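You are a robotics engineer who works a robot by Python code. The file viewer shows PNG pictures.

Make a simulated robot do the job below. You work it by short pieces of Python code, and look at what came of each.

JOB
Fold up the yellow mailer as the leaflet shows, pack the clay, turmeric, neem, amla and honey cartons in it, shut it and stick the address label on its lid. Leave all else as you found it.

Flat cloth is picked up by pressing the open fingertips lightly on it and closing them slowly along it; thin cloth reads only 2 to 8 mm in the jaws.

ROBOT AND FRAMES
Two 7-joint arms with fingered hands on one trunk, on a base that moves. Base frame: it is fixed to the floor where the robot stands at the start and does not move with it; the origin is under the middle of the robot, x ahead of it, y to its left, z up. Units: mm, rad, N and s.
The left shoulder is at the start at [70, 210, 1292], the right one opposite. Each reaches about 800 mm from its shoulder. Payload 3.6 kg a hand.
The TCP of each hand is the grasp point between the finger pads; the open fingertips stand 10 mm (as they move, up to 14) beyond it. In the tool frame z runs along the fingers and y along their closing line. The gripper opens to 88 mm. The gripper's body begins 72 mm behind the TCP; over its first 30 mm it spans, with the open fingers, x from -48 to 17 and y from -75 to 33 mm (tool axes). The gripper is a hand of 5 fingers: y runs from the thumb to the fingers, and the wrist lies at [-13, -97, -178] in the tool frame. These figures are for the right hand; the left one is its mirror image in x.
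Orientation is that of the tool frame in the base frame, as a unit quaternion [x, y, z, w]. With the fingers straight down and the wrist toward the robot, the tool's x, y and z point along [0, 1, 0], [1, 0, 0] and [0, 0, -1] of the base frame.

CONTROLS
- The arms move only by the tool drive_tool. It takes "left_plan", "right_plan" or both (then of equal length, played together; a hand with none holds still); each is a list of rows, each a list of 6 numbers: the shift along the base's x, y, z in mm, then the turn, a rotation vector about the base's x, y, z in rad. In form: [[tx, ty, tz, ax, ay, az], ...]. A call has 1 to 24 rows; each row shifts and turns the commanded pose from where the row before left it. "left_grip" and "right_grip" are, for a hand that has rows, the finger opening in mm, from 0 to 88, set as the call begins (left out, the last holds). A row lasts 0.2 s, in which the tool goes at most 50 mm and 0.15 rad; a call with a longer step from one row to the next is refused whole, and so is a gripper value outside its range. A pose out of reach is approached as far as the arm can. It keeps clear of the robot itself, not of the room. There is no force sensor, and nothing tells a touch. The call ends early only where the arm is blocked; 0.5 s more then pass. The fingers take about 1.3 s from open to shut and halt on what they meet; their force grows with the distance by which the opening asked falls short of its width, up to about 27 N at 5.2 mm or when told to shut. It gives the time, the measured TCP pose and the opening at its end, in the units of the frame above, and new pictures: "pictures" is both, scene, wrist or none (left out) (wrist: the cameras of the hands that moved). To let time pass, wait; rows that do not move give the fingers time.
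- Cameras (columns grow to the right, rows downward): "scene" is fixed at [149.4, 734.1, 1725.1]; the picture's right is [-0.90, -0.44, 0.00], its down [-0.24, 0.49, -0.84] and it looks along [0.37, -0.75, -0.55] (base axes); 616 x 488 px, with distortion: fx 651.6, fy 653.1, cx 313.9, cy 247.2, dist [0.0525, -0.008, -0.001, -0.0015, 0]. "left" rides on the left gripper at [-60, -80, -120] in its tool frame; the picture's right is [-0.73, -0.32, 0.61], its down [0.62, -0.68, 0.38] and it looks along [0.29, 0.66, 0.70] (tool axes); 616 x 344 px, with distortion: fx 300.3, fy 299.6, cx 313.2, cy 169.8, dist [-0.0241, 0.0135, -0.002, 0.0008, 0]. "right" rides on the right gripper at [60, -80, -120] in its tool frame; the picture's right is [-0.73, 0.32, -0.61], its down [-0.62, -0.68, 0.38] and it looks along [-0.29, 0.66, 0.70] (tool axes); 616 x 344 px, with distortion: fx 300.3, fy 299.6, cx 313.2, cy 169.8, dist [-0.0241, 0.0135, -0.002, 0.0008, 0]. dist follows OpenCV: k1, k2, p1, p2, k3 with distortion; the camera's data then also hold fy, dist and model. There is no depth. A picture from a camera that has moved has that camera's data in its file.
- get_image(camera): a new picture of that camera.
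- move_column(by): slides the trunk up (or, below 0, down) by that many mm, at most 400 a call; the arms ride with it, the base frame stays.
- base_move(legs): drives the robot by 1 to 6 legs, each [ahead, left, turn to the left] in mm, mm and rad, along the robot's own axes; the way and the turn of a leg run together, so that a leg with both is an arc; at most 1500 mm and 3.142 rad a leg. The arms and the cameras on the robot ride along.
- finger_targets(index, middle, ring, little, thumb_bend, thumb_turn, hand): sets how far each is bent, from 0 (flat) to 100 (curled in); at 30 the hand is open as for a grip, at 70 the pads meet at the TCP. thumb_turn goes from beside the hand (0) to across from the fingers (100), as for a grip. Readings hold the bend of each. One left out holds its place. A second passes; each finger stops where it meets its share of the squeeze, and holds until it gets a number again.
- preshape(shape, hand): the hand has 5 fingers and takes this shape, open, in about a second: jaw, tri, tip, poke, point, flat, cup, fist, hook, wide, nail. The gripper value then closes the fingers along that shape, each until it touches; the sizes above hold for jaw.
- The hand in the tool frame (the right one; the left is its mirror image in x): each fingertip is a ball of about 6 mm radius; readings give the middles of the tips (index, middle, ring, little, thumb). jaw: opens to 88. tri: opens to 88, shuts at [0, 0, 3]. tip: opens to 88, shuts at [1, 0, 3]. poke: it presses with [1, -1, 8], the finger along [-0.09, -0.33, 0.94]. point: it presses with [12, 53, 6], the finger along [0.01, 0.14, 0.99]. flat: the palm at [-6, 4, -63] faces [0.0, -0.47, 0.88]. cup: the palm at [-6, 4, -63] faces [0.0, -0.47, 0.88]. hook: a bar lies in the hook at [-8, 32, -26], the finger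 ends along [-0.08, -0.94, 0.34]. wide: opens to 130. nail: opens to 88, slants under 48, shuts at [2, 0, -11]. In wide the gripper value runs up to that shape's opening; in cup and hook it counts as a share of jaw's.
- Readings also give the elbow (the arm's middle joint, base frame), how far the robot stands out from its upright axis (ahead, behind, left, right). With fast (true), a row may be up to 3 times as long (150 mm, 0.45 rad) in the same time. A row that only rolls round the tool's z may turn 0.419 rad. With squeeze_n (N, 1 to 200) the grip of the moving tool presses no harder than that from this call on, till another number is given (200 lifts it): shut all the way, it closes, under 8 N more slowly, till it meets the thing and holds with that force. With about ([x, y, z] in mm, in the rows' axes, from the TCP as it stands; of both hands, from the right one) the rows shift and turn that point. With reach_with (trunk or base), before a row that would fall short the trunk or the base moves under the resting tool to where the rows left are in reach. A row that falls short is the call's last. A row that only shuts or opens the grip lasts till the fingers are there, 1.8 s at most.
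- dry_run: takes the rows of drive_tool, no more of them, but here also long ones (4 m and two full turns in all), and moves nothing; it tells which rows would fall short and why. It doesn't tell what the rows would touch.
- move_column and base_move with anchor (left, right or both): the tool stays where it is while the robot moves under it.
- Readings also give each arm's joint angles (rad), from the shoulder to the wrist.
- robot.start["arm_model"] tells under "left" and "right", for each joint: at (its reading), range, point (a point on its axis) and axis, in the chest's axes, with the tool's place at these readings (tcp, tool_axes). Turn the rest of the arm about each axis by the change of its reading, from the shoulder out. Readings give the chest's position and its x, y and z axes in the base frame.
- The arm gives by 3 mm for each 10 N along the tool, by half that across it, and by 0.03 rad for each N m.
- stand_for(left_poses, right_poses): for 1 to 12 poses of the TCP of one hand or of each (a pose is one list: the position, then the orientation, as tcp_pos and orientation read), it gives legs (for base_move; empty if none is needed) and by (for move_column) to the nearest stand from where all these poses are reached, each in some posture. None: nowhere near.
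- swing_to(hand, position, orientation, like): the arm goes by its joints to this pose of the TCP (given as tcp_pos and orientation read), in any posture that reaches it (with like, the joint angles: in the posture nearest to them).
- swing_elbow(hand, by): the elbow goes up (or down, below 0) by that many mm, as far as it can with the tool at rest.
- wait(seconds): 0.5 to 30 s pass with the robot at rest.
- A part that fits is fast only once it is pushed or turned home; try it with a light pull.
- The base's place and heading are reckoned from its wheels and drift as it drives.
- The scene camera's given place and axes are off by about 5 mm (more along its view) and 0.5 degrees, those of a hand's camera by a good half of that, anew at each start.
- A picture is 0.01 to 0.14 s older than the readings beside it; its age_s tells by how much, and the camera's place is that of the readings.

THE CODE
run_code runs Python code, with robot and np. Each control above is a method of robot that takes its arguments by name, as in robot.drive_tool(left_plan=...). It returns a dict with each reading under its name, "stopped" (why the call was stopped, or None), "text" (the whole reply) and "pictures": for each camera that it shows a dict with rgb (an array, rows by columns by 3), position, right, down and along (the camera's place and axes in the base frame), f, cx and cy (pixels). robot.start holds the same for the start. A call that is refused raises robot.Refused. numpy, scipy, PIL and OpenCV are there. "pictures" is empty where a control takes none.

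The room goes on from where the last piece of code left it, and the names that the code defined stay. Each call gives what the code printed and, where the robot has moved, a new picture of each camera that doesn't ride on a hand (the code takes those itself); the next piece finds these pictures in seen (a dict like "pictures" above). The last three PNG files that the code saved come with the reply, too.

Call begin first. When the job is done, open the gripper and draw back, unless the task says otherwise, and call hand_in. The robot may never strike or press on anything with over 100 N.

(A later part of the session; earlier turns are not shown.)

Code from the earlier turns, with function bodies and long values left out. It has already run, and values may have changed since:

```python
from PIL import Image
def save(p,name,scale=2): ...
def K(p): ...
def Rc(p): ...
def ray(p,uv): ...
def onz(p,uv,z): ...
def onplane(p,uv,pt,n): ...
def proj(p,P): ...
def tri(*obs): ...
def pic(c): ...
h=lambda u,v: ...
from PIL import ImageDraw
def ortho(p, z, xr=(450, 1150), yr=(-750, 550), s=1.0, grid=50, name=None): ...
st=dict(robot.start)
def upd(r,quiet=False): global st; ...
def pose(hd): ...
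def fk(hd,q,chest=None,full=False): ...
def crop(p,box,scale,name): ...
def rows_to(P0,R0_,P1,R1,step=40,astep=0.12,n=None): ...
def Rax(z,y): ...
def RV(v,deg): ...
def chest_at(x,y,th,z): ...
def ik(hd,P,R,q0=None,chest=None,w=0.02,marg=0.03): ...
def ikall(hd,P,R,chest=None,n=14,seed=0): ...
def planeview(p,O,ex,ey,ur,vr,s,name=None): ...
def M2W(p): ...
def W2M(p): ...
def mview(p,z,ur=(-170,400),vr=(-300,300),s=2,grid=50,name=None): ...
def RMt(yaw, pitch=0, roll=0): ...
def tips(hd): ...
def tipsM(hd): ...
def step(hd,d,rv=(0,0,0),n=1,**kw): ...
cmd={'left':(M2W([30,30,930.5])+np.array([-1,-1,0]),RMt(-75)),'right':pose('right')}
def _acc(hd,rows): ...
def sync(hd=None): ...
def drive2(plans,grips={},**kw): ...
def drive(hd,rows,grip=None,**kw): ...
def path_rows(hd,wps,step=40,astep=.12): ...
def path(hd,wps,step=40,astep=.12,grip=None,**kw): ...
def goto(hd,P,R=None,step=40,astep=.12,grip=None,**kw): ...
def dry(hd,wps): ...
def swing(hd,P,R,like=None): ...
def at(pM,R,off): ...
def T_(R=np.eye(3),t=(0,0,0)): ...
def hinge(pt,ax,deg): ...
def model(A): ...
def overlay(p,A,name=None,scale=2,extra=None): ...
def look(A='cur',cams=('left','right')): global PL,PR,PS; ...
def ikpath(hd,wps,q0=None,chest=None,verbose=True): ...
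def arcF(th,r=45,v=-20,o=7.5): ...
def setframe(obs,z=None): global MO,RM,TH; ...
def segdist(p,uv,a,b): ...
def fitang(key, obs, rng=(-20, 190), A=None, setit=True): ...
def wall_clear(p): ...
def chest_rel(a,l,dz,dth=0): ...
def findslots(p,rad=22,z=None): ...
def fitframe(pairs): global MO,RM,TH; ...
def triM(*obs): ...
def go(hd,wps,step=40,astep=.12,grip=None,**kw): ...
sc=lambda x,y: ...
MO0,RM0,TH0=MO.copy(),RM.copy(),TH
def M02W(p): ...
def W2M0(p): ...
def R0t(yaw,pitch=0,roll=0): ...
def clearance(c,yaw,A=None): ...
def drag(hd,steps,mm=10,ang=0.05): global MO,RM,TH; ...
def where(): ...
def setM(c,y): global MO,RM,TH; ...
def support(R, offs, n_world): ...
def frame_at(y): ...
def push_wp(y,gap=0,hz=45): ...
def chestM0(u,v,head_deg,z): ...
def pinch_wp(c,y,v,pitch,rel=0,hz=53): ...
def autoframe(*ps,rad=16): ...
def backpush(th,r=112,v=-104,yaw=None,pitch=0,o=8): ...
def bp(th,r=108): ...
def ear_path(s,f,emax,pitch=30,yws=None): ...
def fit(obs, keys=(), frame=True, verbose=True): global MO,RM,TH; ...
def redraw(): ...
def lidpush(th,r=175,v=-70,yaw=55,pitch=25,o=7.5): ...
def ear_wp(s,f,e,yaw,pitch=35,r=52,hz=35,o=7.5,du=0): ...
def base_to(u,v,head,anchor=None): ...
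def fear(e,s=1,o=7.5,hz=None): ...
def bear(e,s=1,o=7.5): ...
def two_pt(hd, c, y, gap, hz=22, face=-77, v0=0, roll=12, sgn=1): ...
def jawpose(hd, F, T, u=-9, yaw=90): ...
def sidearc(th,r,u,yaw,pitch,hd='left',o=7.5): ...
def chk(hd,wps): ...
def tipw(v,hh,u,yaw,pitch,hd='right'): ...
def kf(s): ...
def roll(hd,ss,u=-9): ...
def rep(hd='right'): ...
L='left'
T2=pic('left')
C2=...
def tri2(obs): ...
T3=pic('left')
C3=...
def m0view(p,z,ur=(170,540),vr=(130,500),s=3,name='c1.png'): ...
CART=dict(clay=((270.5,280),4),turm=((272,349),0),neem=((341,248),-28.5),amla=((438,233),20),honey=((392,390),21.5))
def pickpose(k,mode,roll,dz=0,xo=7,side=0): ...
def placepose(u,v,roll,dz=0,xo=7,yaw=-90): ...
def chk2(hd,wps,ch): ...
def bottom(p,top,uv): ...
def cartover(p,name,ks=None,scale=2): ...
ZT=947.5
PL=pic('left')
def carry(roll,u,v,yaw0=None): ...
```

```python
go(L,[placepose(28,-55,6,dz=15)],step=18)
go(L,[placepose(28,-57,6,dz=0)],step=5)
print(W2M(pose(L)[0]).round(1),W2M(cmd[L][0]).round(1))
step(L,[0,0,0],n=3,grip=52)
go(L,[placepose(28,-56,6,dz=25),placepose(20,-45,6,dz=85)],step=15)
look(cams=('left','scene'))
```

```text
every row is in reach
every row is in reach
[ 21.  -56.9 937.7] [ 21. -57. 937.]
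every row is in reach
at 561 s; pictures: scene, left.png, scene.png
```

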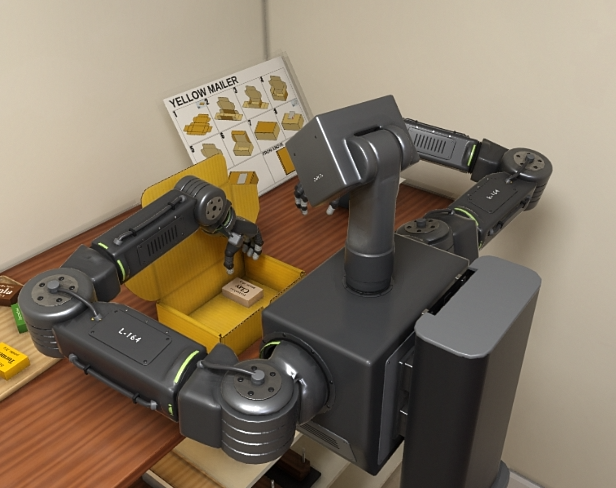

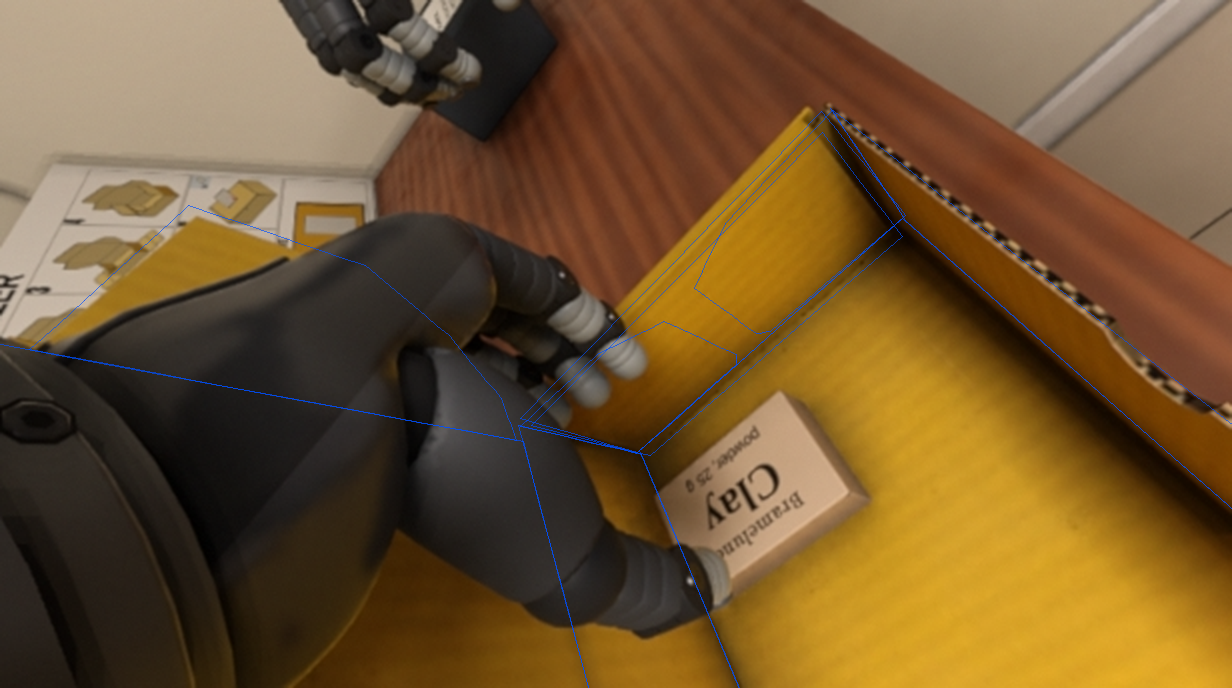

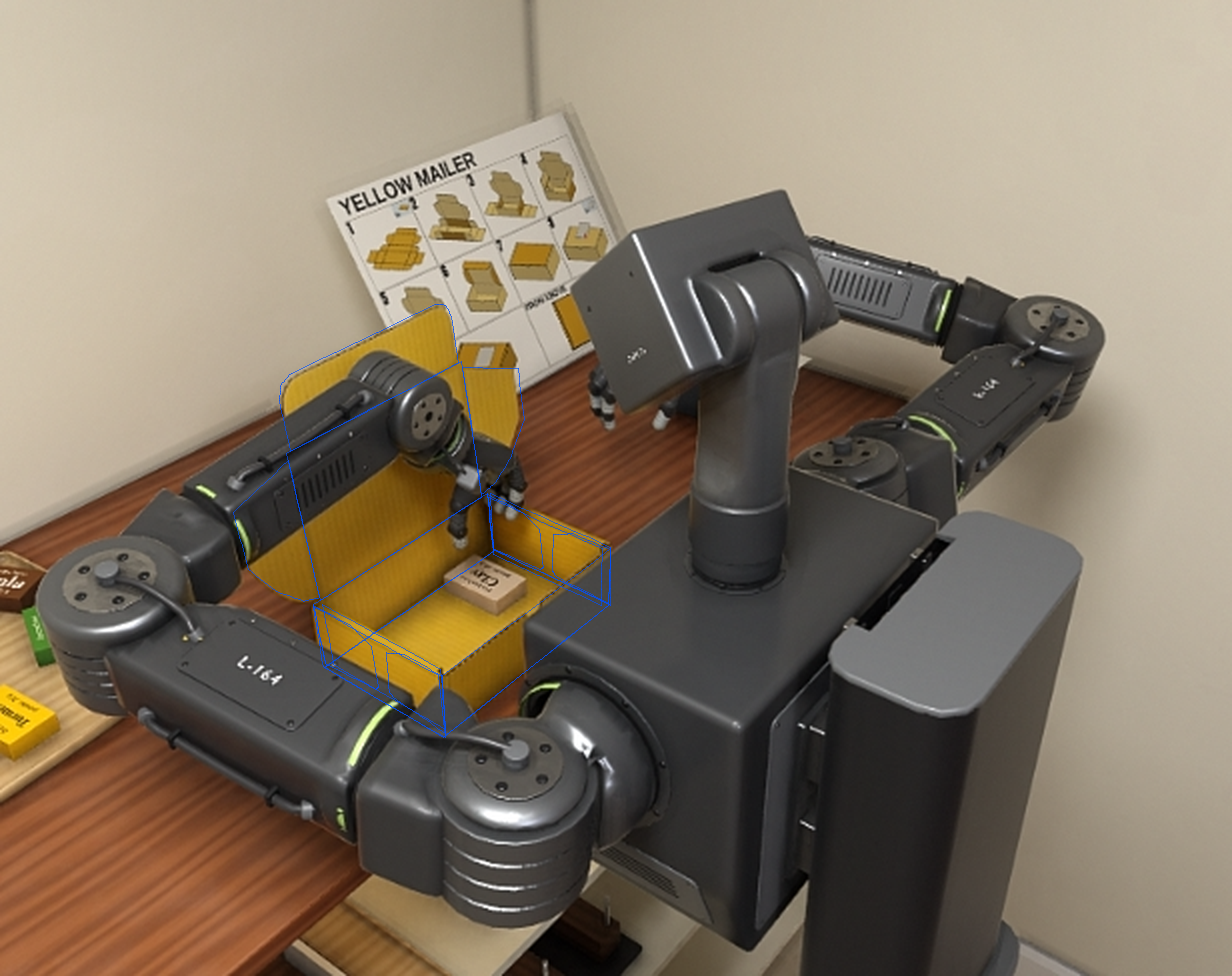

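```python
print([W2M(onz(PL,h(*uv),943)).round(1) for uv in[(780,391),(850,489),(654,497)]])
def back(yaw=-75,roll=6):
    go(L,[(M2W([0,110,1025]),RMt(-90,0,6)),(M02W([55,265,1020]),R0t(-88,0,6)),(M02W([150,315,1015]),R0t(yaw,0,roll))],step=35,astep=.1)
back(-85)
go(L,[pickpose('turm','w',6,dz=45)],step=30,grip=60)
PL=pic('left');cartover(PL,'c1.png',['turm','neem','amla','honey'])
go(L,[pickpose('turm','w',6,dz=-0.3)],step=10)
step(L,[0,0,0],n=4,grip=36,squeeze_n=8);print(st['left_grip_width'],np.array([W2M0(t) for t in tips(L)]).round(1))
step(L,[0,0,40],n=5);print(st['left_grip_width'])
PL=pic('left');cartover(PL,'left.png',['turm','neem','amla','honey'])
```

```text
[array([ -3.4, -81.3, 943. ]), array([ -4.9, -36.9, 943. ]), array([ 66.1, -80.8, 943. ])]
every row is in reach
every row is in reach
every row is in reach
41.2 [[261.1 320.4 936.5]
 [275.  320.6 938.3]
 [288.8 320.2 943.2]
 [300.8 324.2 952.9]
 [266.1 374.6 938. ]]
41.2
at 571 s; pictures: scene, c1.png, left.png
```

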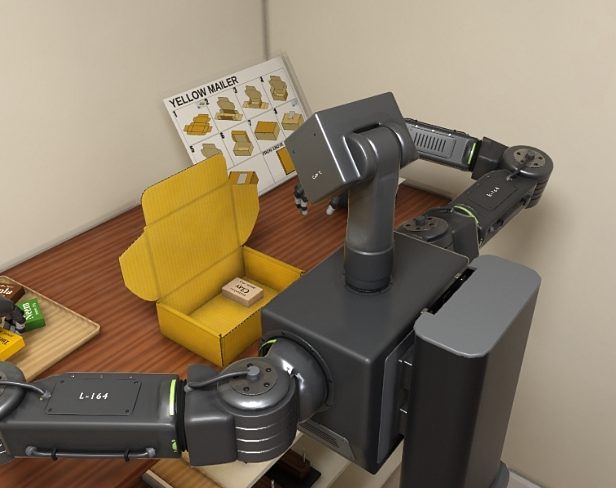

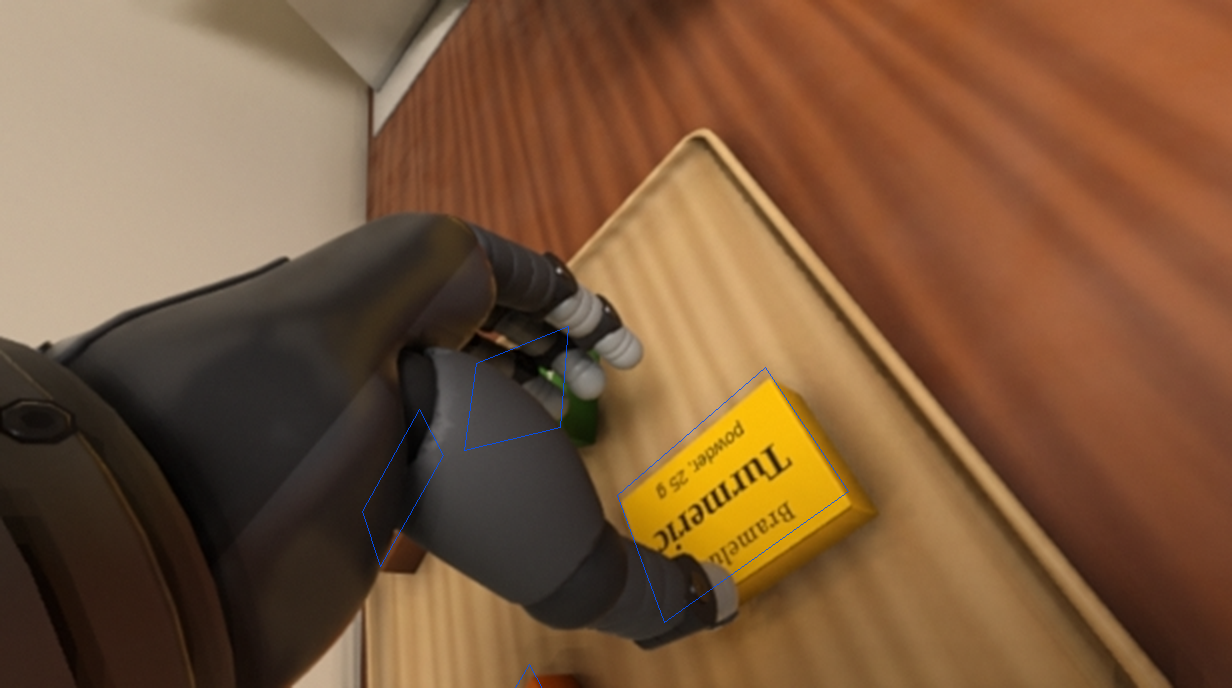

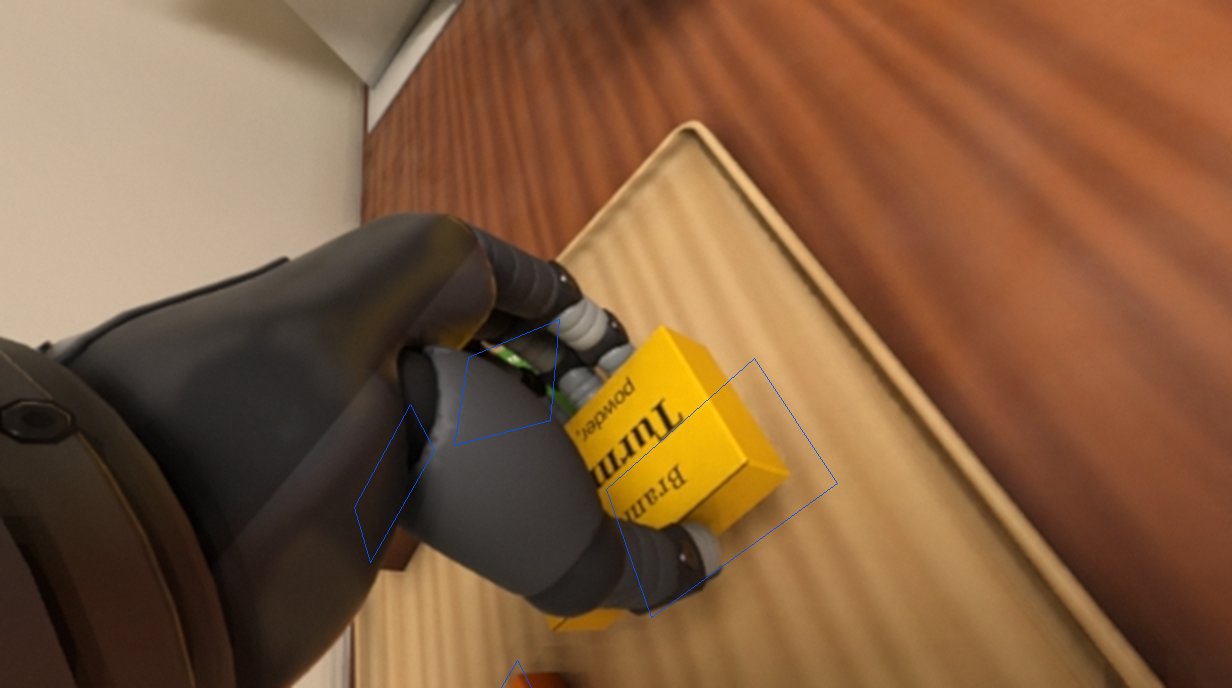

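```python
carry(6,28,8,yaw0=-85)
go(L,[placepose(28,8,6,dz=15)],step=18)
go(L,[placepose(28,8,6,dz=1.5),placepose(28,-1,6,dz=1.5),placepose(28,0,6,dz=0)],step=5)
print(W2M(pose(L)[0]).round(1),W2M(cmd[L][0]).round(1))
step(L,[0,0,0],n=3,grip=52)
go(L,[placepose(28,0,6,dz=25),placepose(20,10,6,dz=85)],step=15)
look(cams=('left','scene'))
back(-50,4)
PL2=pic('left');cartover(PL2,'c1.png',['neem','amla','honey'])
```

```text
every row is in reach
every row is in reach
every row is in reach
[ 22.2  -1.2 938.2] [ 21.  -0. 937.]
every row is in reach
every row is in reach
at 584 s; pictures: scene, left.png, scene.png, c1.png
```

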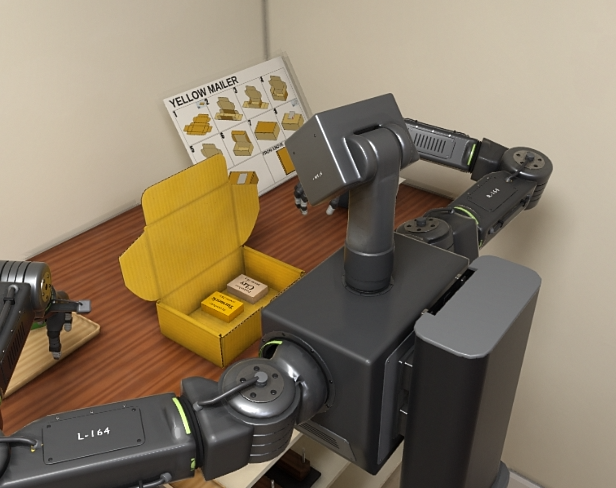

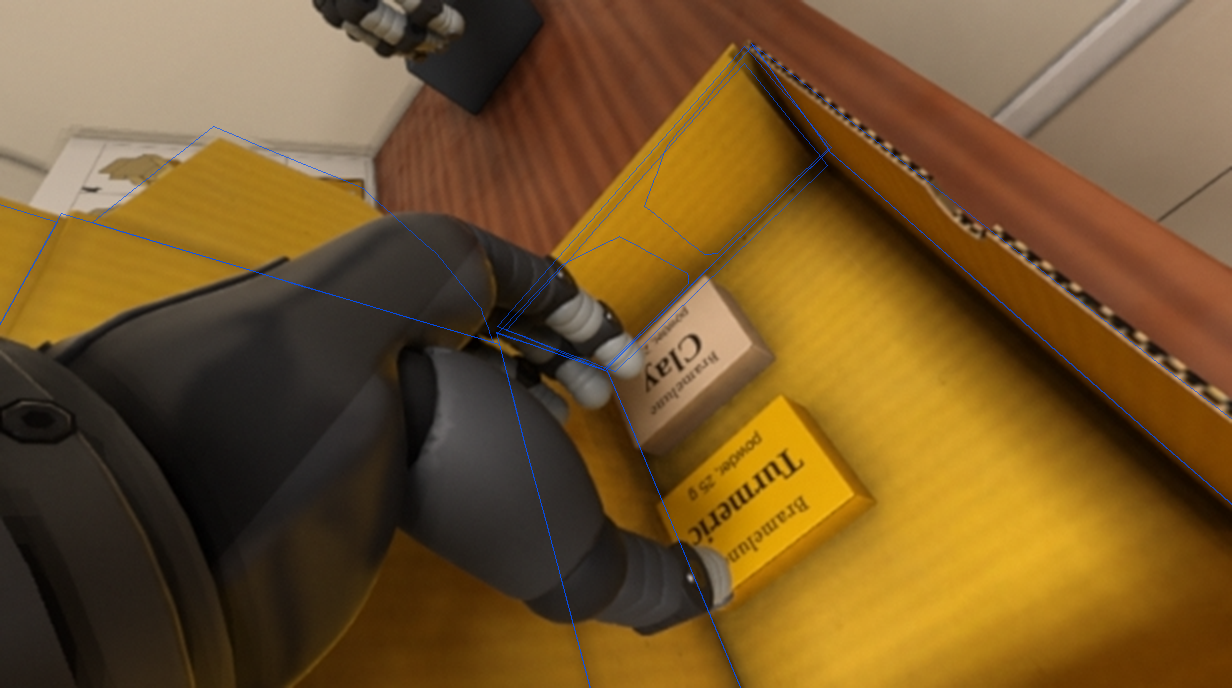

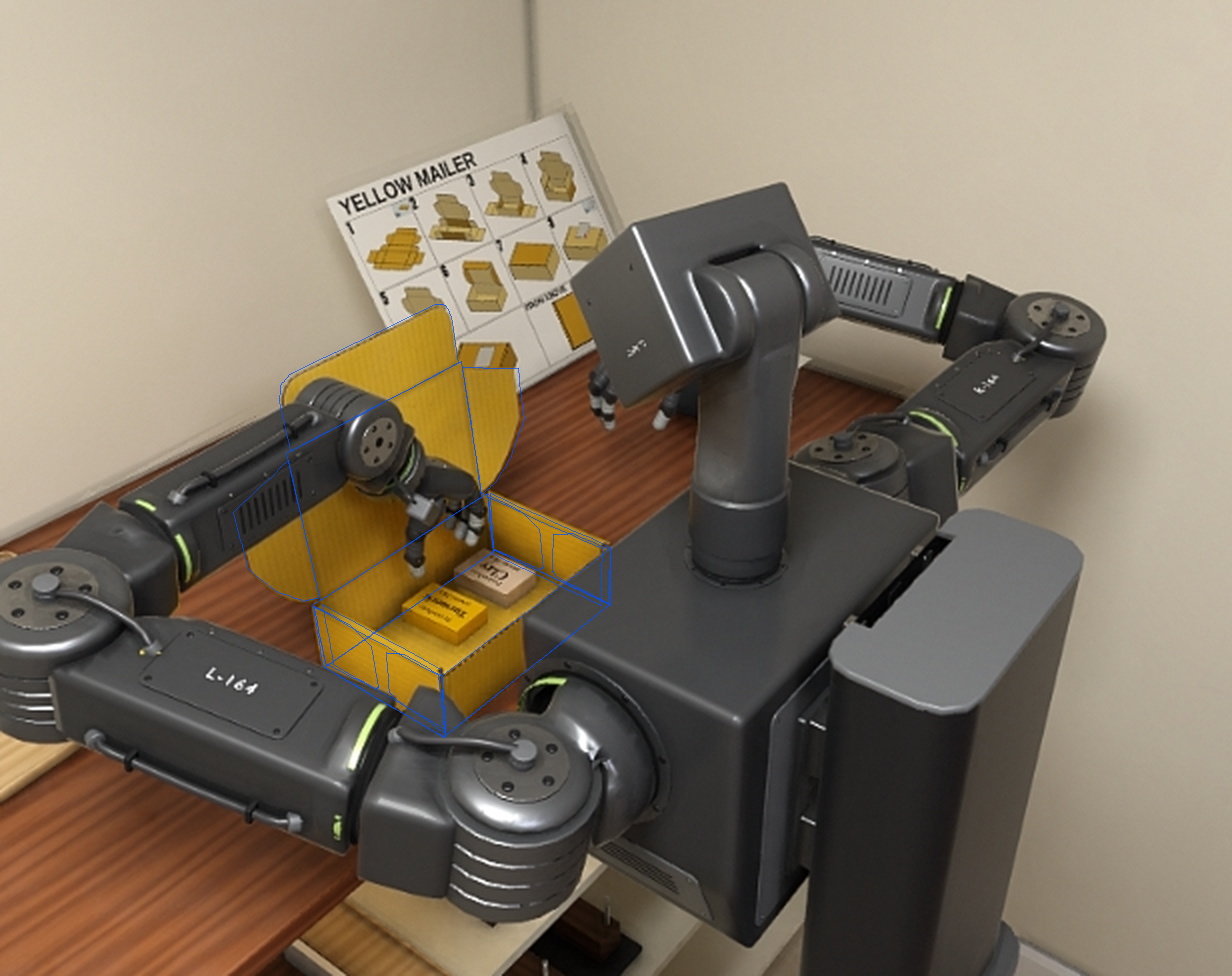

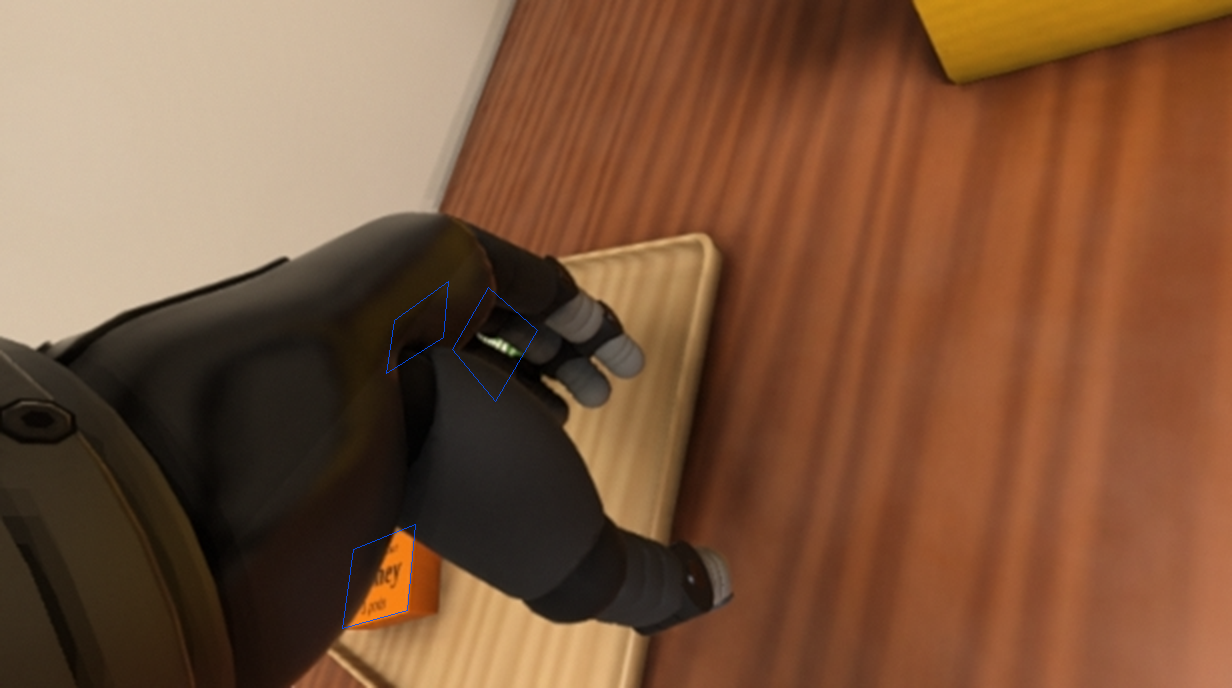

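```python
print([W2M(onz(PL,h(*uv),943)).round(1) for uv in[(706,275),(758,347),(781,395),(855,490)]])
go(L,[(M02W([260,290,1010]),R0t(-35,0,5)),pickpose('neem','l',5,dz=45)],step=30,grip=80)
PL=pic('left');cartover(PL,'left.png',['neem','amla','honey']);print(np.array([W2M0(t) for t in tips(L)]).round(1),st['left_joint angles'])
```

```text
[array([ -3.6, -95.8, 943. ]), array([ -5. , -47.7, 943. ]), array([ -2.1, -24.6, 943. ]), array([ -5.4,  19.5, 943. ])]
every row is in reach
[[ 374.7  214.1  982.5]
 [ 381.2  226.5  983.3]
 [ 387.7  239.2  986.4]
 [ 392.9  248.6 1003.1]
 [ 294.6  263.4  984.1]] [1.67, 0.492, -1.651, 1.134, 1.426, -0.97, 0.26]
at 586 s; pictures: scene, left.png
```

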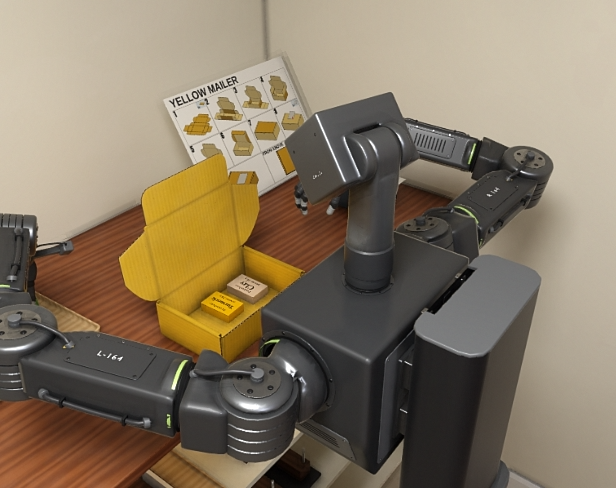

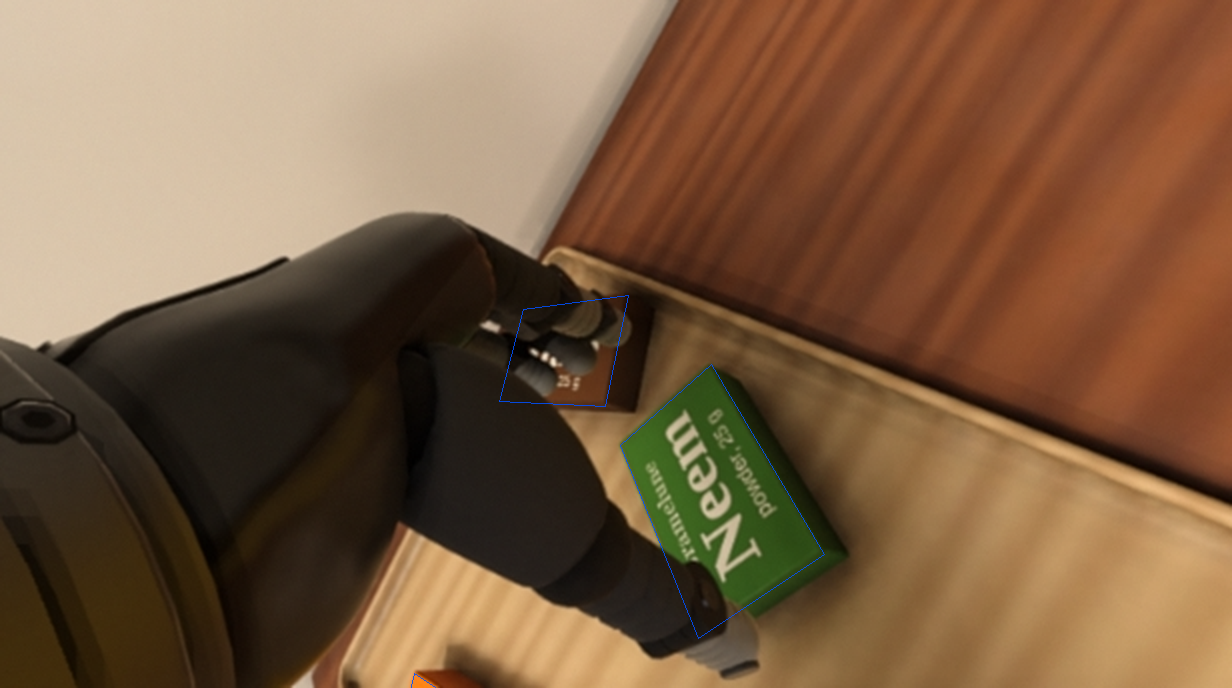

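```python
go(L,[pickpose('neem','l',5,dz=20,side=-1.5),pickpose('neem','l',5,dz=-0.5,side=-1.5)],step=8)
step(L,[0,0,0],n=4,grip=60,squeeze_n=8);print(st['left_grip_width'],np.array([W2M0(t) for t in tips(L)]).round(1))
step(L,RM0@np.array([-3,0,45]),n=5);print(st['left_grip_width'])
PL=pic('left');cartover(PL,'c1.png',['amla','honey'])
go(L,[(M02W([250,295,1012]),R0t(-45,0,5))],step=30)
carry(5,-34,-42,yaw0=-70)
print(st['left_grip_width'],st['left_joint angles'],W2M(st['left_elbow']).round())
look(cams=('left','scene'))
```

```text
every row is in reach
68.1 [[367.3 220.5 938.2]
 [375.1 232.8 939. ]
 [381.1 243.8 942.9]
 [384.  256.5 955.5]
 [301.3 262.9 938.6]]
68.0
every row is in reach
every row is in reach
68.4 [1.766, 0.257, -1.567, 1.984, 1.573, -0.922, 0.182] [ -35.  347. 1198.]
at 597 s; pictures: scene, c1.png, left.png, scene.png
```

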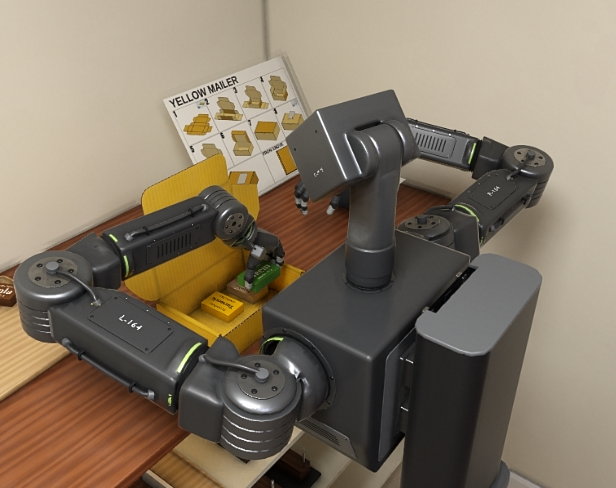

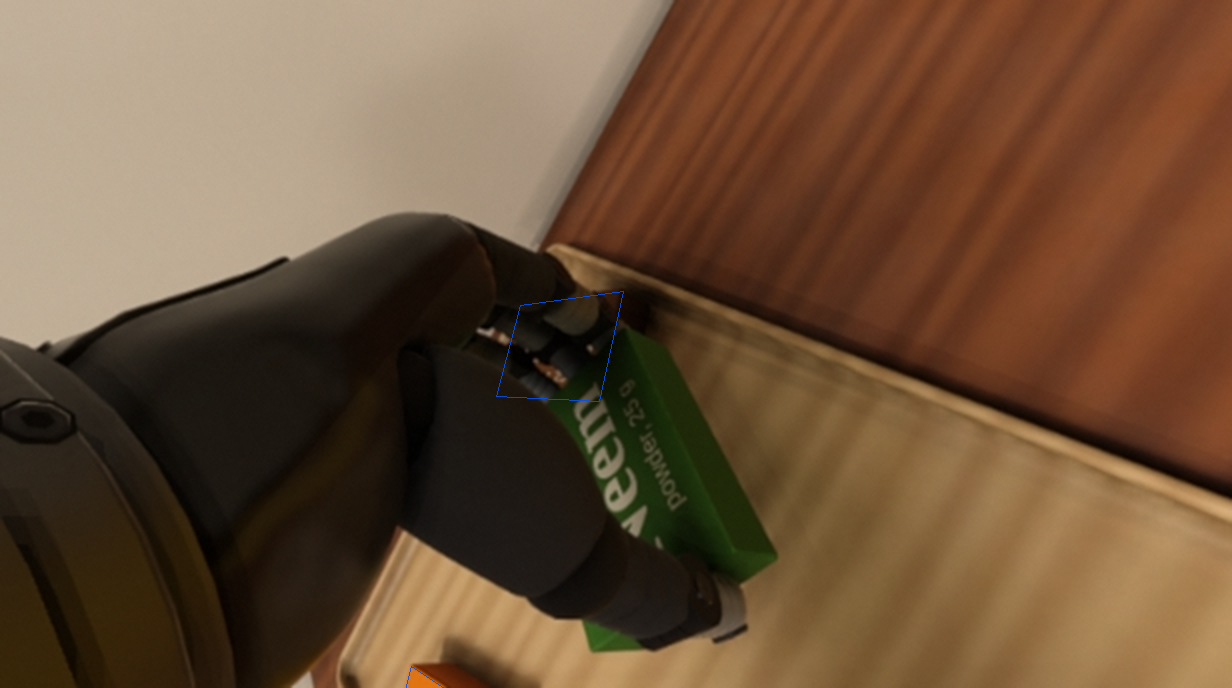

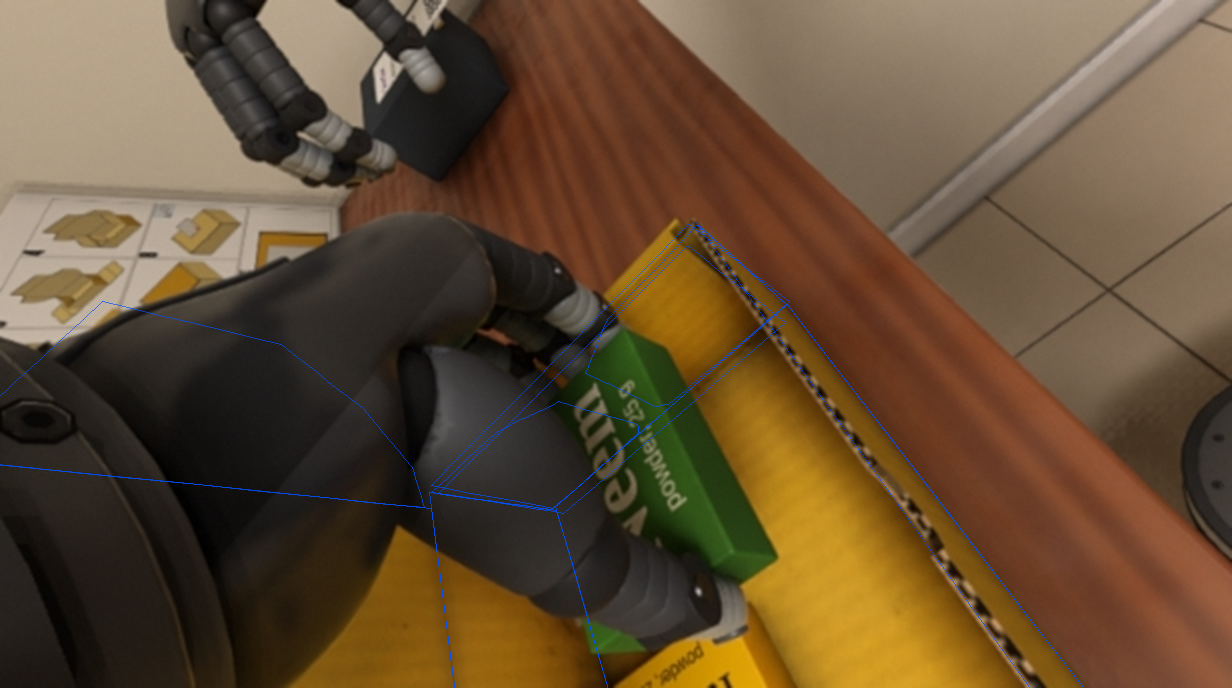

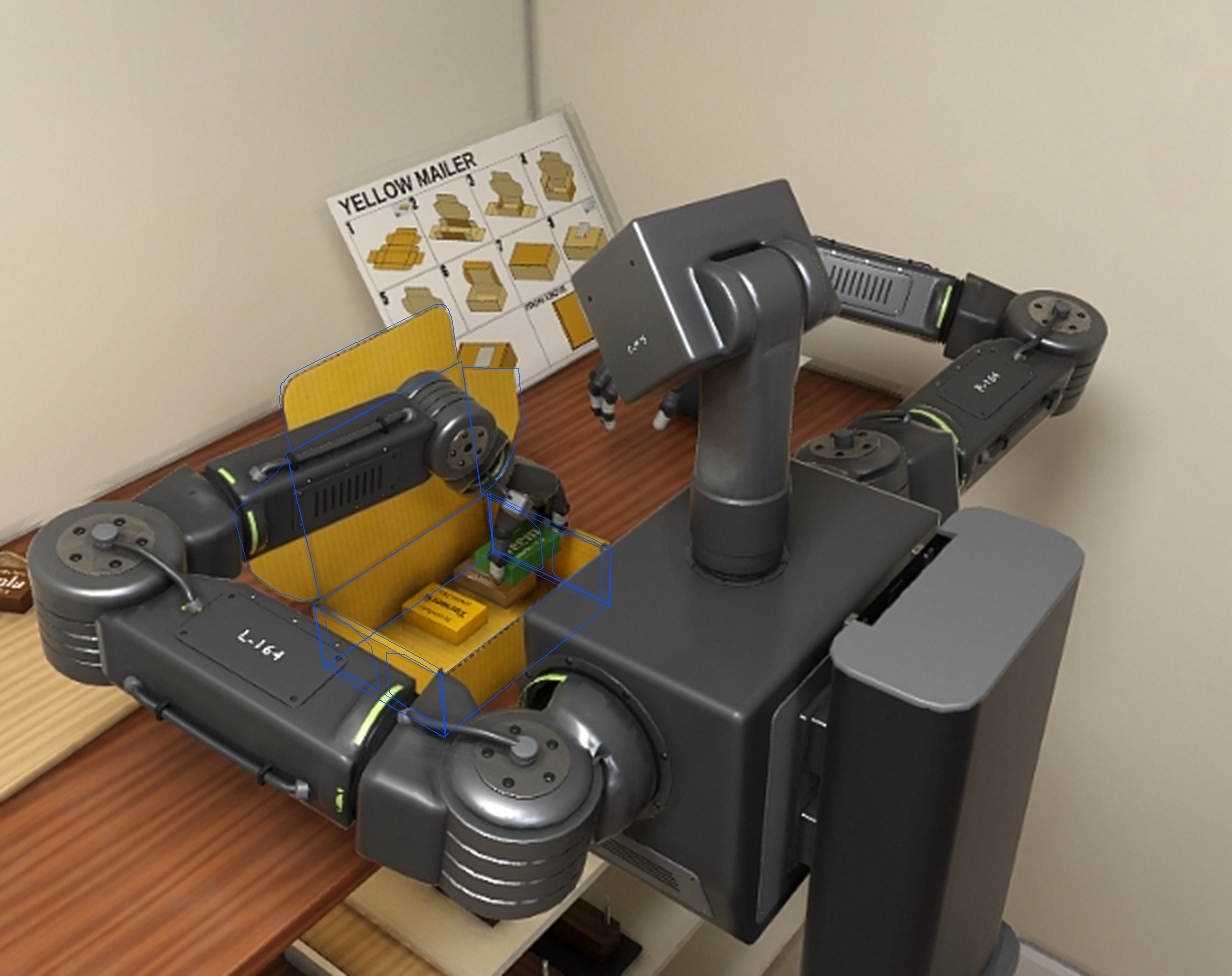

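```python
go(L,[placepose(-35,-42,5,dz=25)],step=18)
go(L,[placepose(-35,-42,5,dz=2),placepose(-32,-43,5,dz=1.5),placepose(-32,-43,5,dz=0)],step=6)
print(W2M(pose(L)[0]).round(1),W2M(cmd[L][0]).round(1))
step(L,[0,0,0],n=3,grip=77)
go(L,[placepose(-32,-43,5,dz=25),placepose(-20,-30,5,dz=85)],step=15)
look(cams=('left','scene'))
back(-70,10)
for roll_ in(30,38,45):
    print(roll_);chk2(L,[pickpose('amla','w',roll_,xo=2,dz=40),pickpose('amla','w',roll_,xo=2)],None)
```

```text
every row is in reach
every row is in reach
[-39.5 -44.8 938. ] [-39. -43. 937.]
every row is in reach
every row is in reach
30
[ 1.56  0.06 -1.42  0.2   1.82 -0.84 -1.34] 8.1 0.034 elb0 [  25.  328. 1136.] wr0 [ 316.  297. 1138.] d 601
[ 1.5   0.06 -1.42  0.19  1.84 -0.78 -1.38] 8.9 0.035 elb0 [  24.  328. 1115.] wr0 [ 315.  297. 1098.] d 601
38
[ 1.54  0.18 -1.46  0.47  1.67 -0.72 -1.19] 0.1 0.0 elb0 [  26.  364. 1127.] wr0 [ 309.  289. 1129.] d 595
[ 1.47  0.16 -1.45  0.42  1.69 -0.66 -1.25] 0.0 0.0 elb0 [  25.  357. 1106.] wr0 [ 309.  289. 1089.] d 597
45
[ 1.54  0.29 -1.57  0.72  1.5  -0.58 -0.97] 0.0 0.0 elb0 [  24.  398. 1124.] wr0 [ 293.  283. 1116.] d 580
[ 1.47  0.28 -1.57  0.69  1.5  -0.51 -0.99] 0.0 0.0 elb0 [  23.  393. 1103.] wr0 [ 293.  283. 1076.] d 583
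at 606 s; pictures: scene, left.png, scene.png
```

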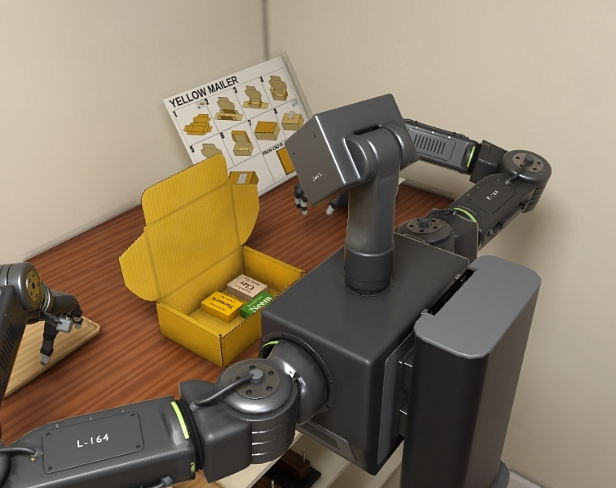

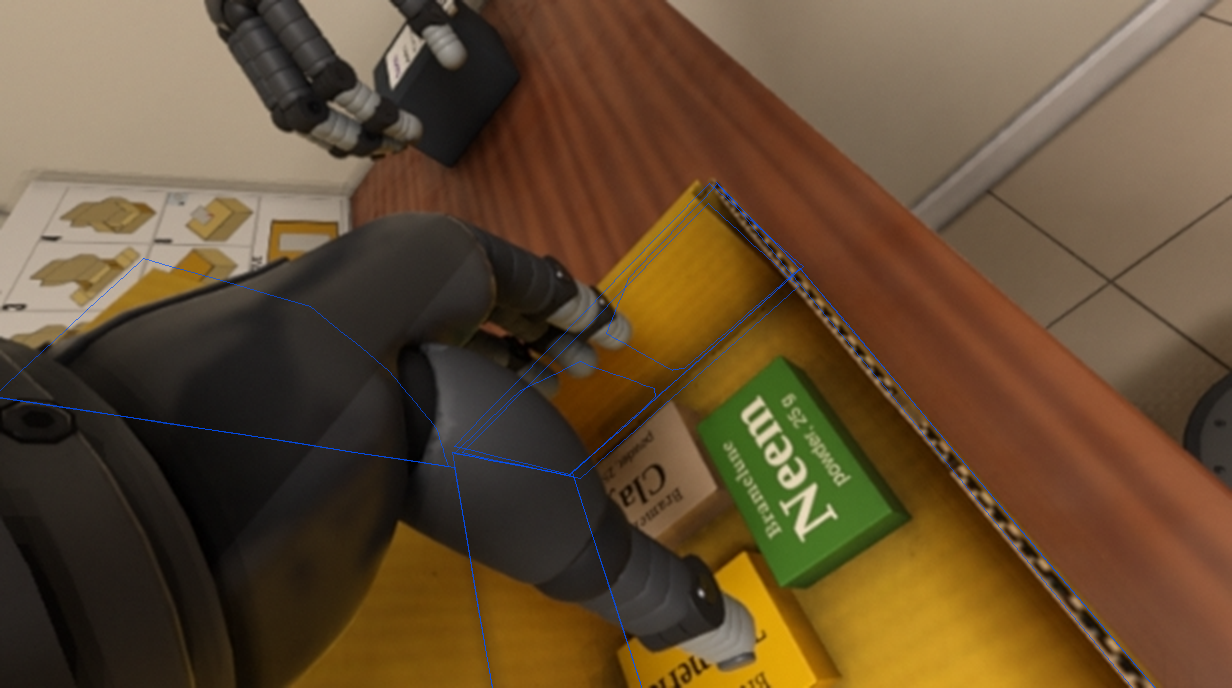

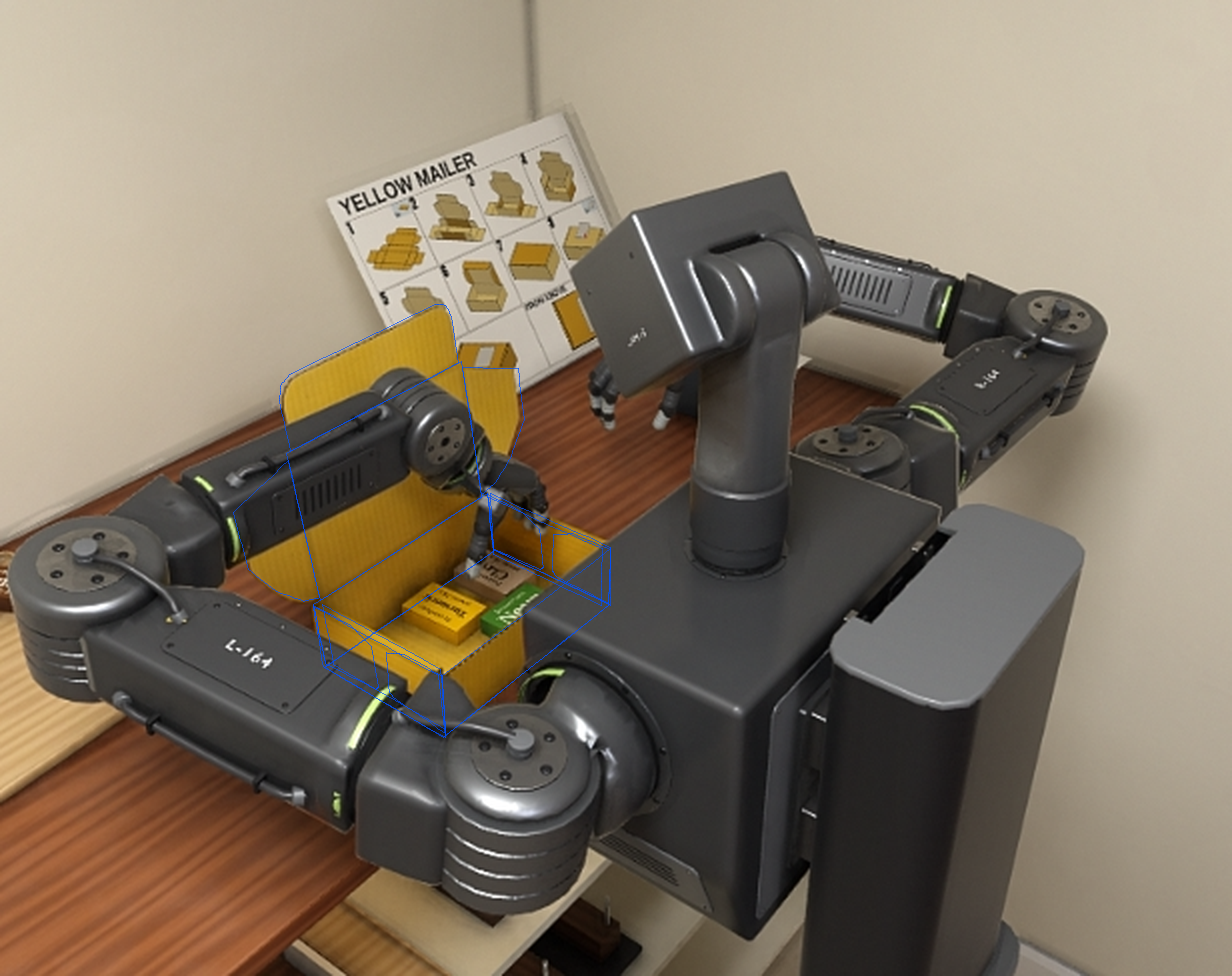

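```python
IDX=np.array([-5.1,34,3.6]);THB=np.array([0.1,-35,3.2])
def farpose(c,a,z,roll=45,pitch=-4.5,side=0):
    R=R0t(a-90,pitch,roll);return (M02W([*c,z])-R@(IDX+THB)/2+R0t(a-90)[:,1]*side,R)
P,R=farpose(*CART['amla'],942.5);print([W2M0(P+R@o).round(1) for o in(IDX,THB,[9,34,2.9])])
go(L,[(M02W([300,280,1005]),R0t(-70,0,30)),farpose(*CART['amla'],980)],step=30,grip=57)
PL=pic('left');cartover(PL,'left.png',['amla','honey']);print(np.array([W2M0(t) for t in tips(L)]).round(1),st['left_joint angles'])
```

```text
[array([450. , 200.8, 938.6]), array([426. , 265.2, 946.4]), array([458.9, 204. , 949.1])]
every row is in reach
[[ 450.   200.9  973.5]
 [ 458.9  203.8  983.8]
 [ 466.9  204.7  996.8]
 [ 469.4  203.3 1013.3]
 [ 424.4  265.1  982.7]] [1.518, 0.265, -1.499, 0.71, 1.319, -0.653, -0.855]
at 609 s; pictures: scene, left.png
```

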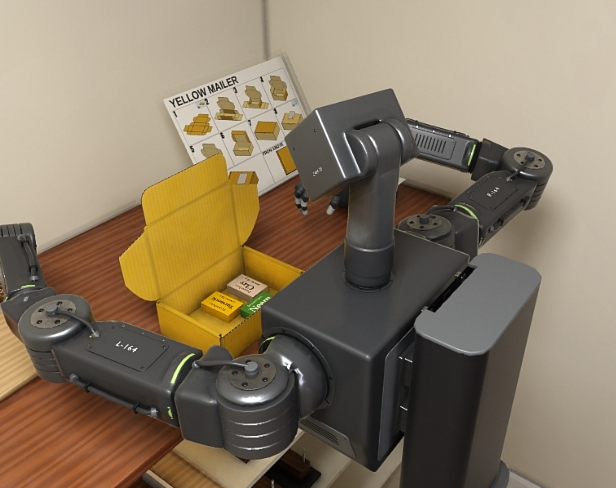

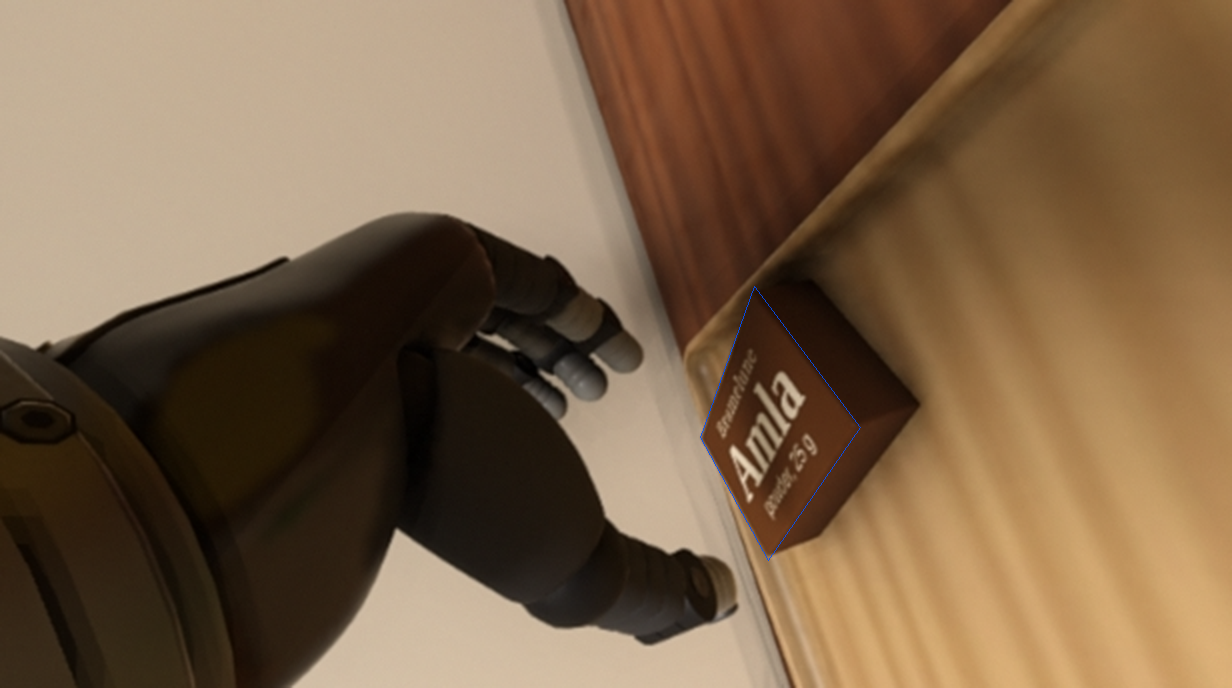

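```python
print(bottom(PL,onz(PL,h(860,428),947.5),(918,404)))
go(L,[farpose(*CART['amla'],965,pitch=5.5,side=-1)],step=10)
print(np.array([W2M0(t) for t in tips(L)]).round(1))
go(L,[farpose(*CART['amla'],943.3,pitch=5.5,side=-1)],step=5)
print(np.array([W2M0(t) for t in tips(L)]).round(1))
PL=pic('left');cartover(PL,'left.png',['amla'])
```

```text
(np.float64(931.0), np.float64(2.5))
every row is in reach
[[ 447.8  198.5  963.2]
 [ 456.5  201.6  973.5]
 [ 464.6  203.3  986.1]
 [ 465.6  203.4 1003.5]
 [ 429.9  265.9  963.6]]
every row is in reach
[[447.2 199.1 942.7]
 [455.8 202.2 953. ]
 [464.  203.9 965.5]
 [465.  203.9 983. ]
 [429.4 266.5 943.1]]
at 611 s; pictures: scene, left.png
```

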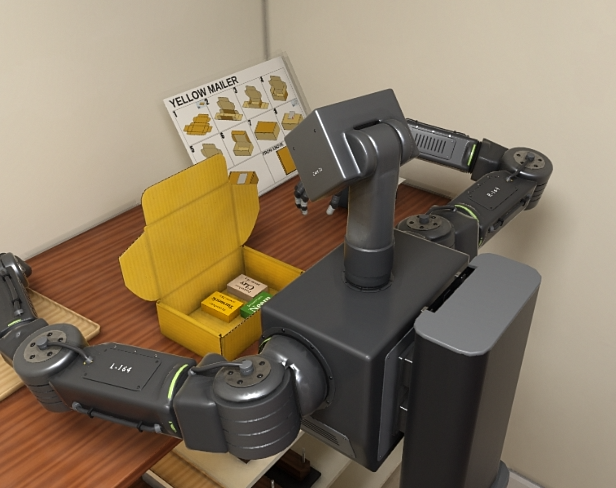

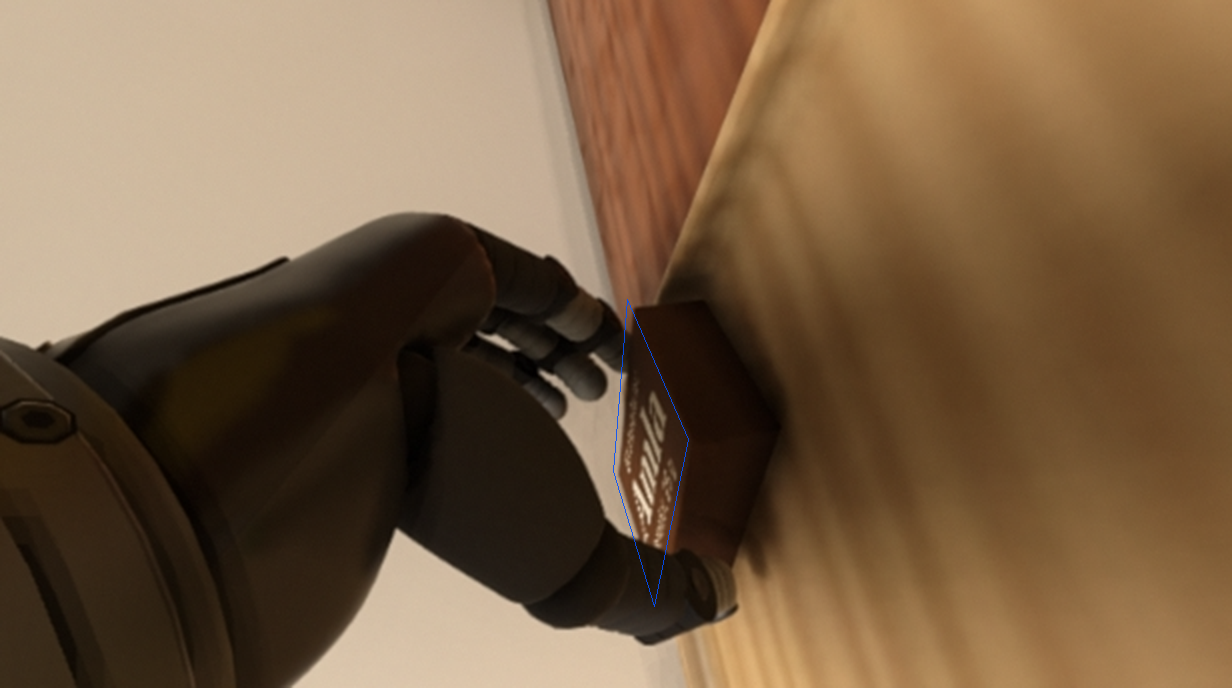

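```python
go(L,[farpose(*CART['amla'],943,pitch=5.5,side=-5.5),farpose(*CART['amla'],940.8,pitch=5.5,side=-7)],step=3)
step(L,[0,0,0],n=4,grip=38,squeeze_n=8);print(st['left_grip_width'],np.array([W2M0(t) for t in tips(L)]).round(1))
step(L,RM0@np.array([-2,3,15]),n=4);print(st['left_grip_width'])
PL=pic('left');cartover(PL,'left.png',['amla'])
```

```text
every row is in reach
39.4 [[443.  211.8 938.4]
 [451.  217.  949.2]
 [457.6 224.6 960.5]
 [458.8 225.5 977. ]
 [429.7 265.2 939. ]]
37.4
at 616 s; pictures: scene, left.png
```

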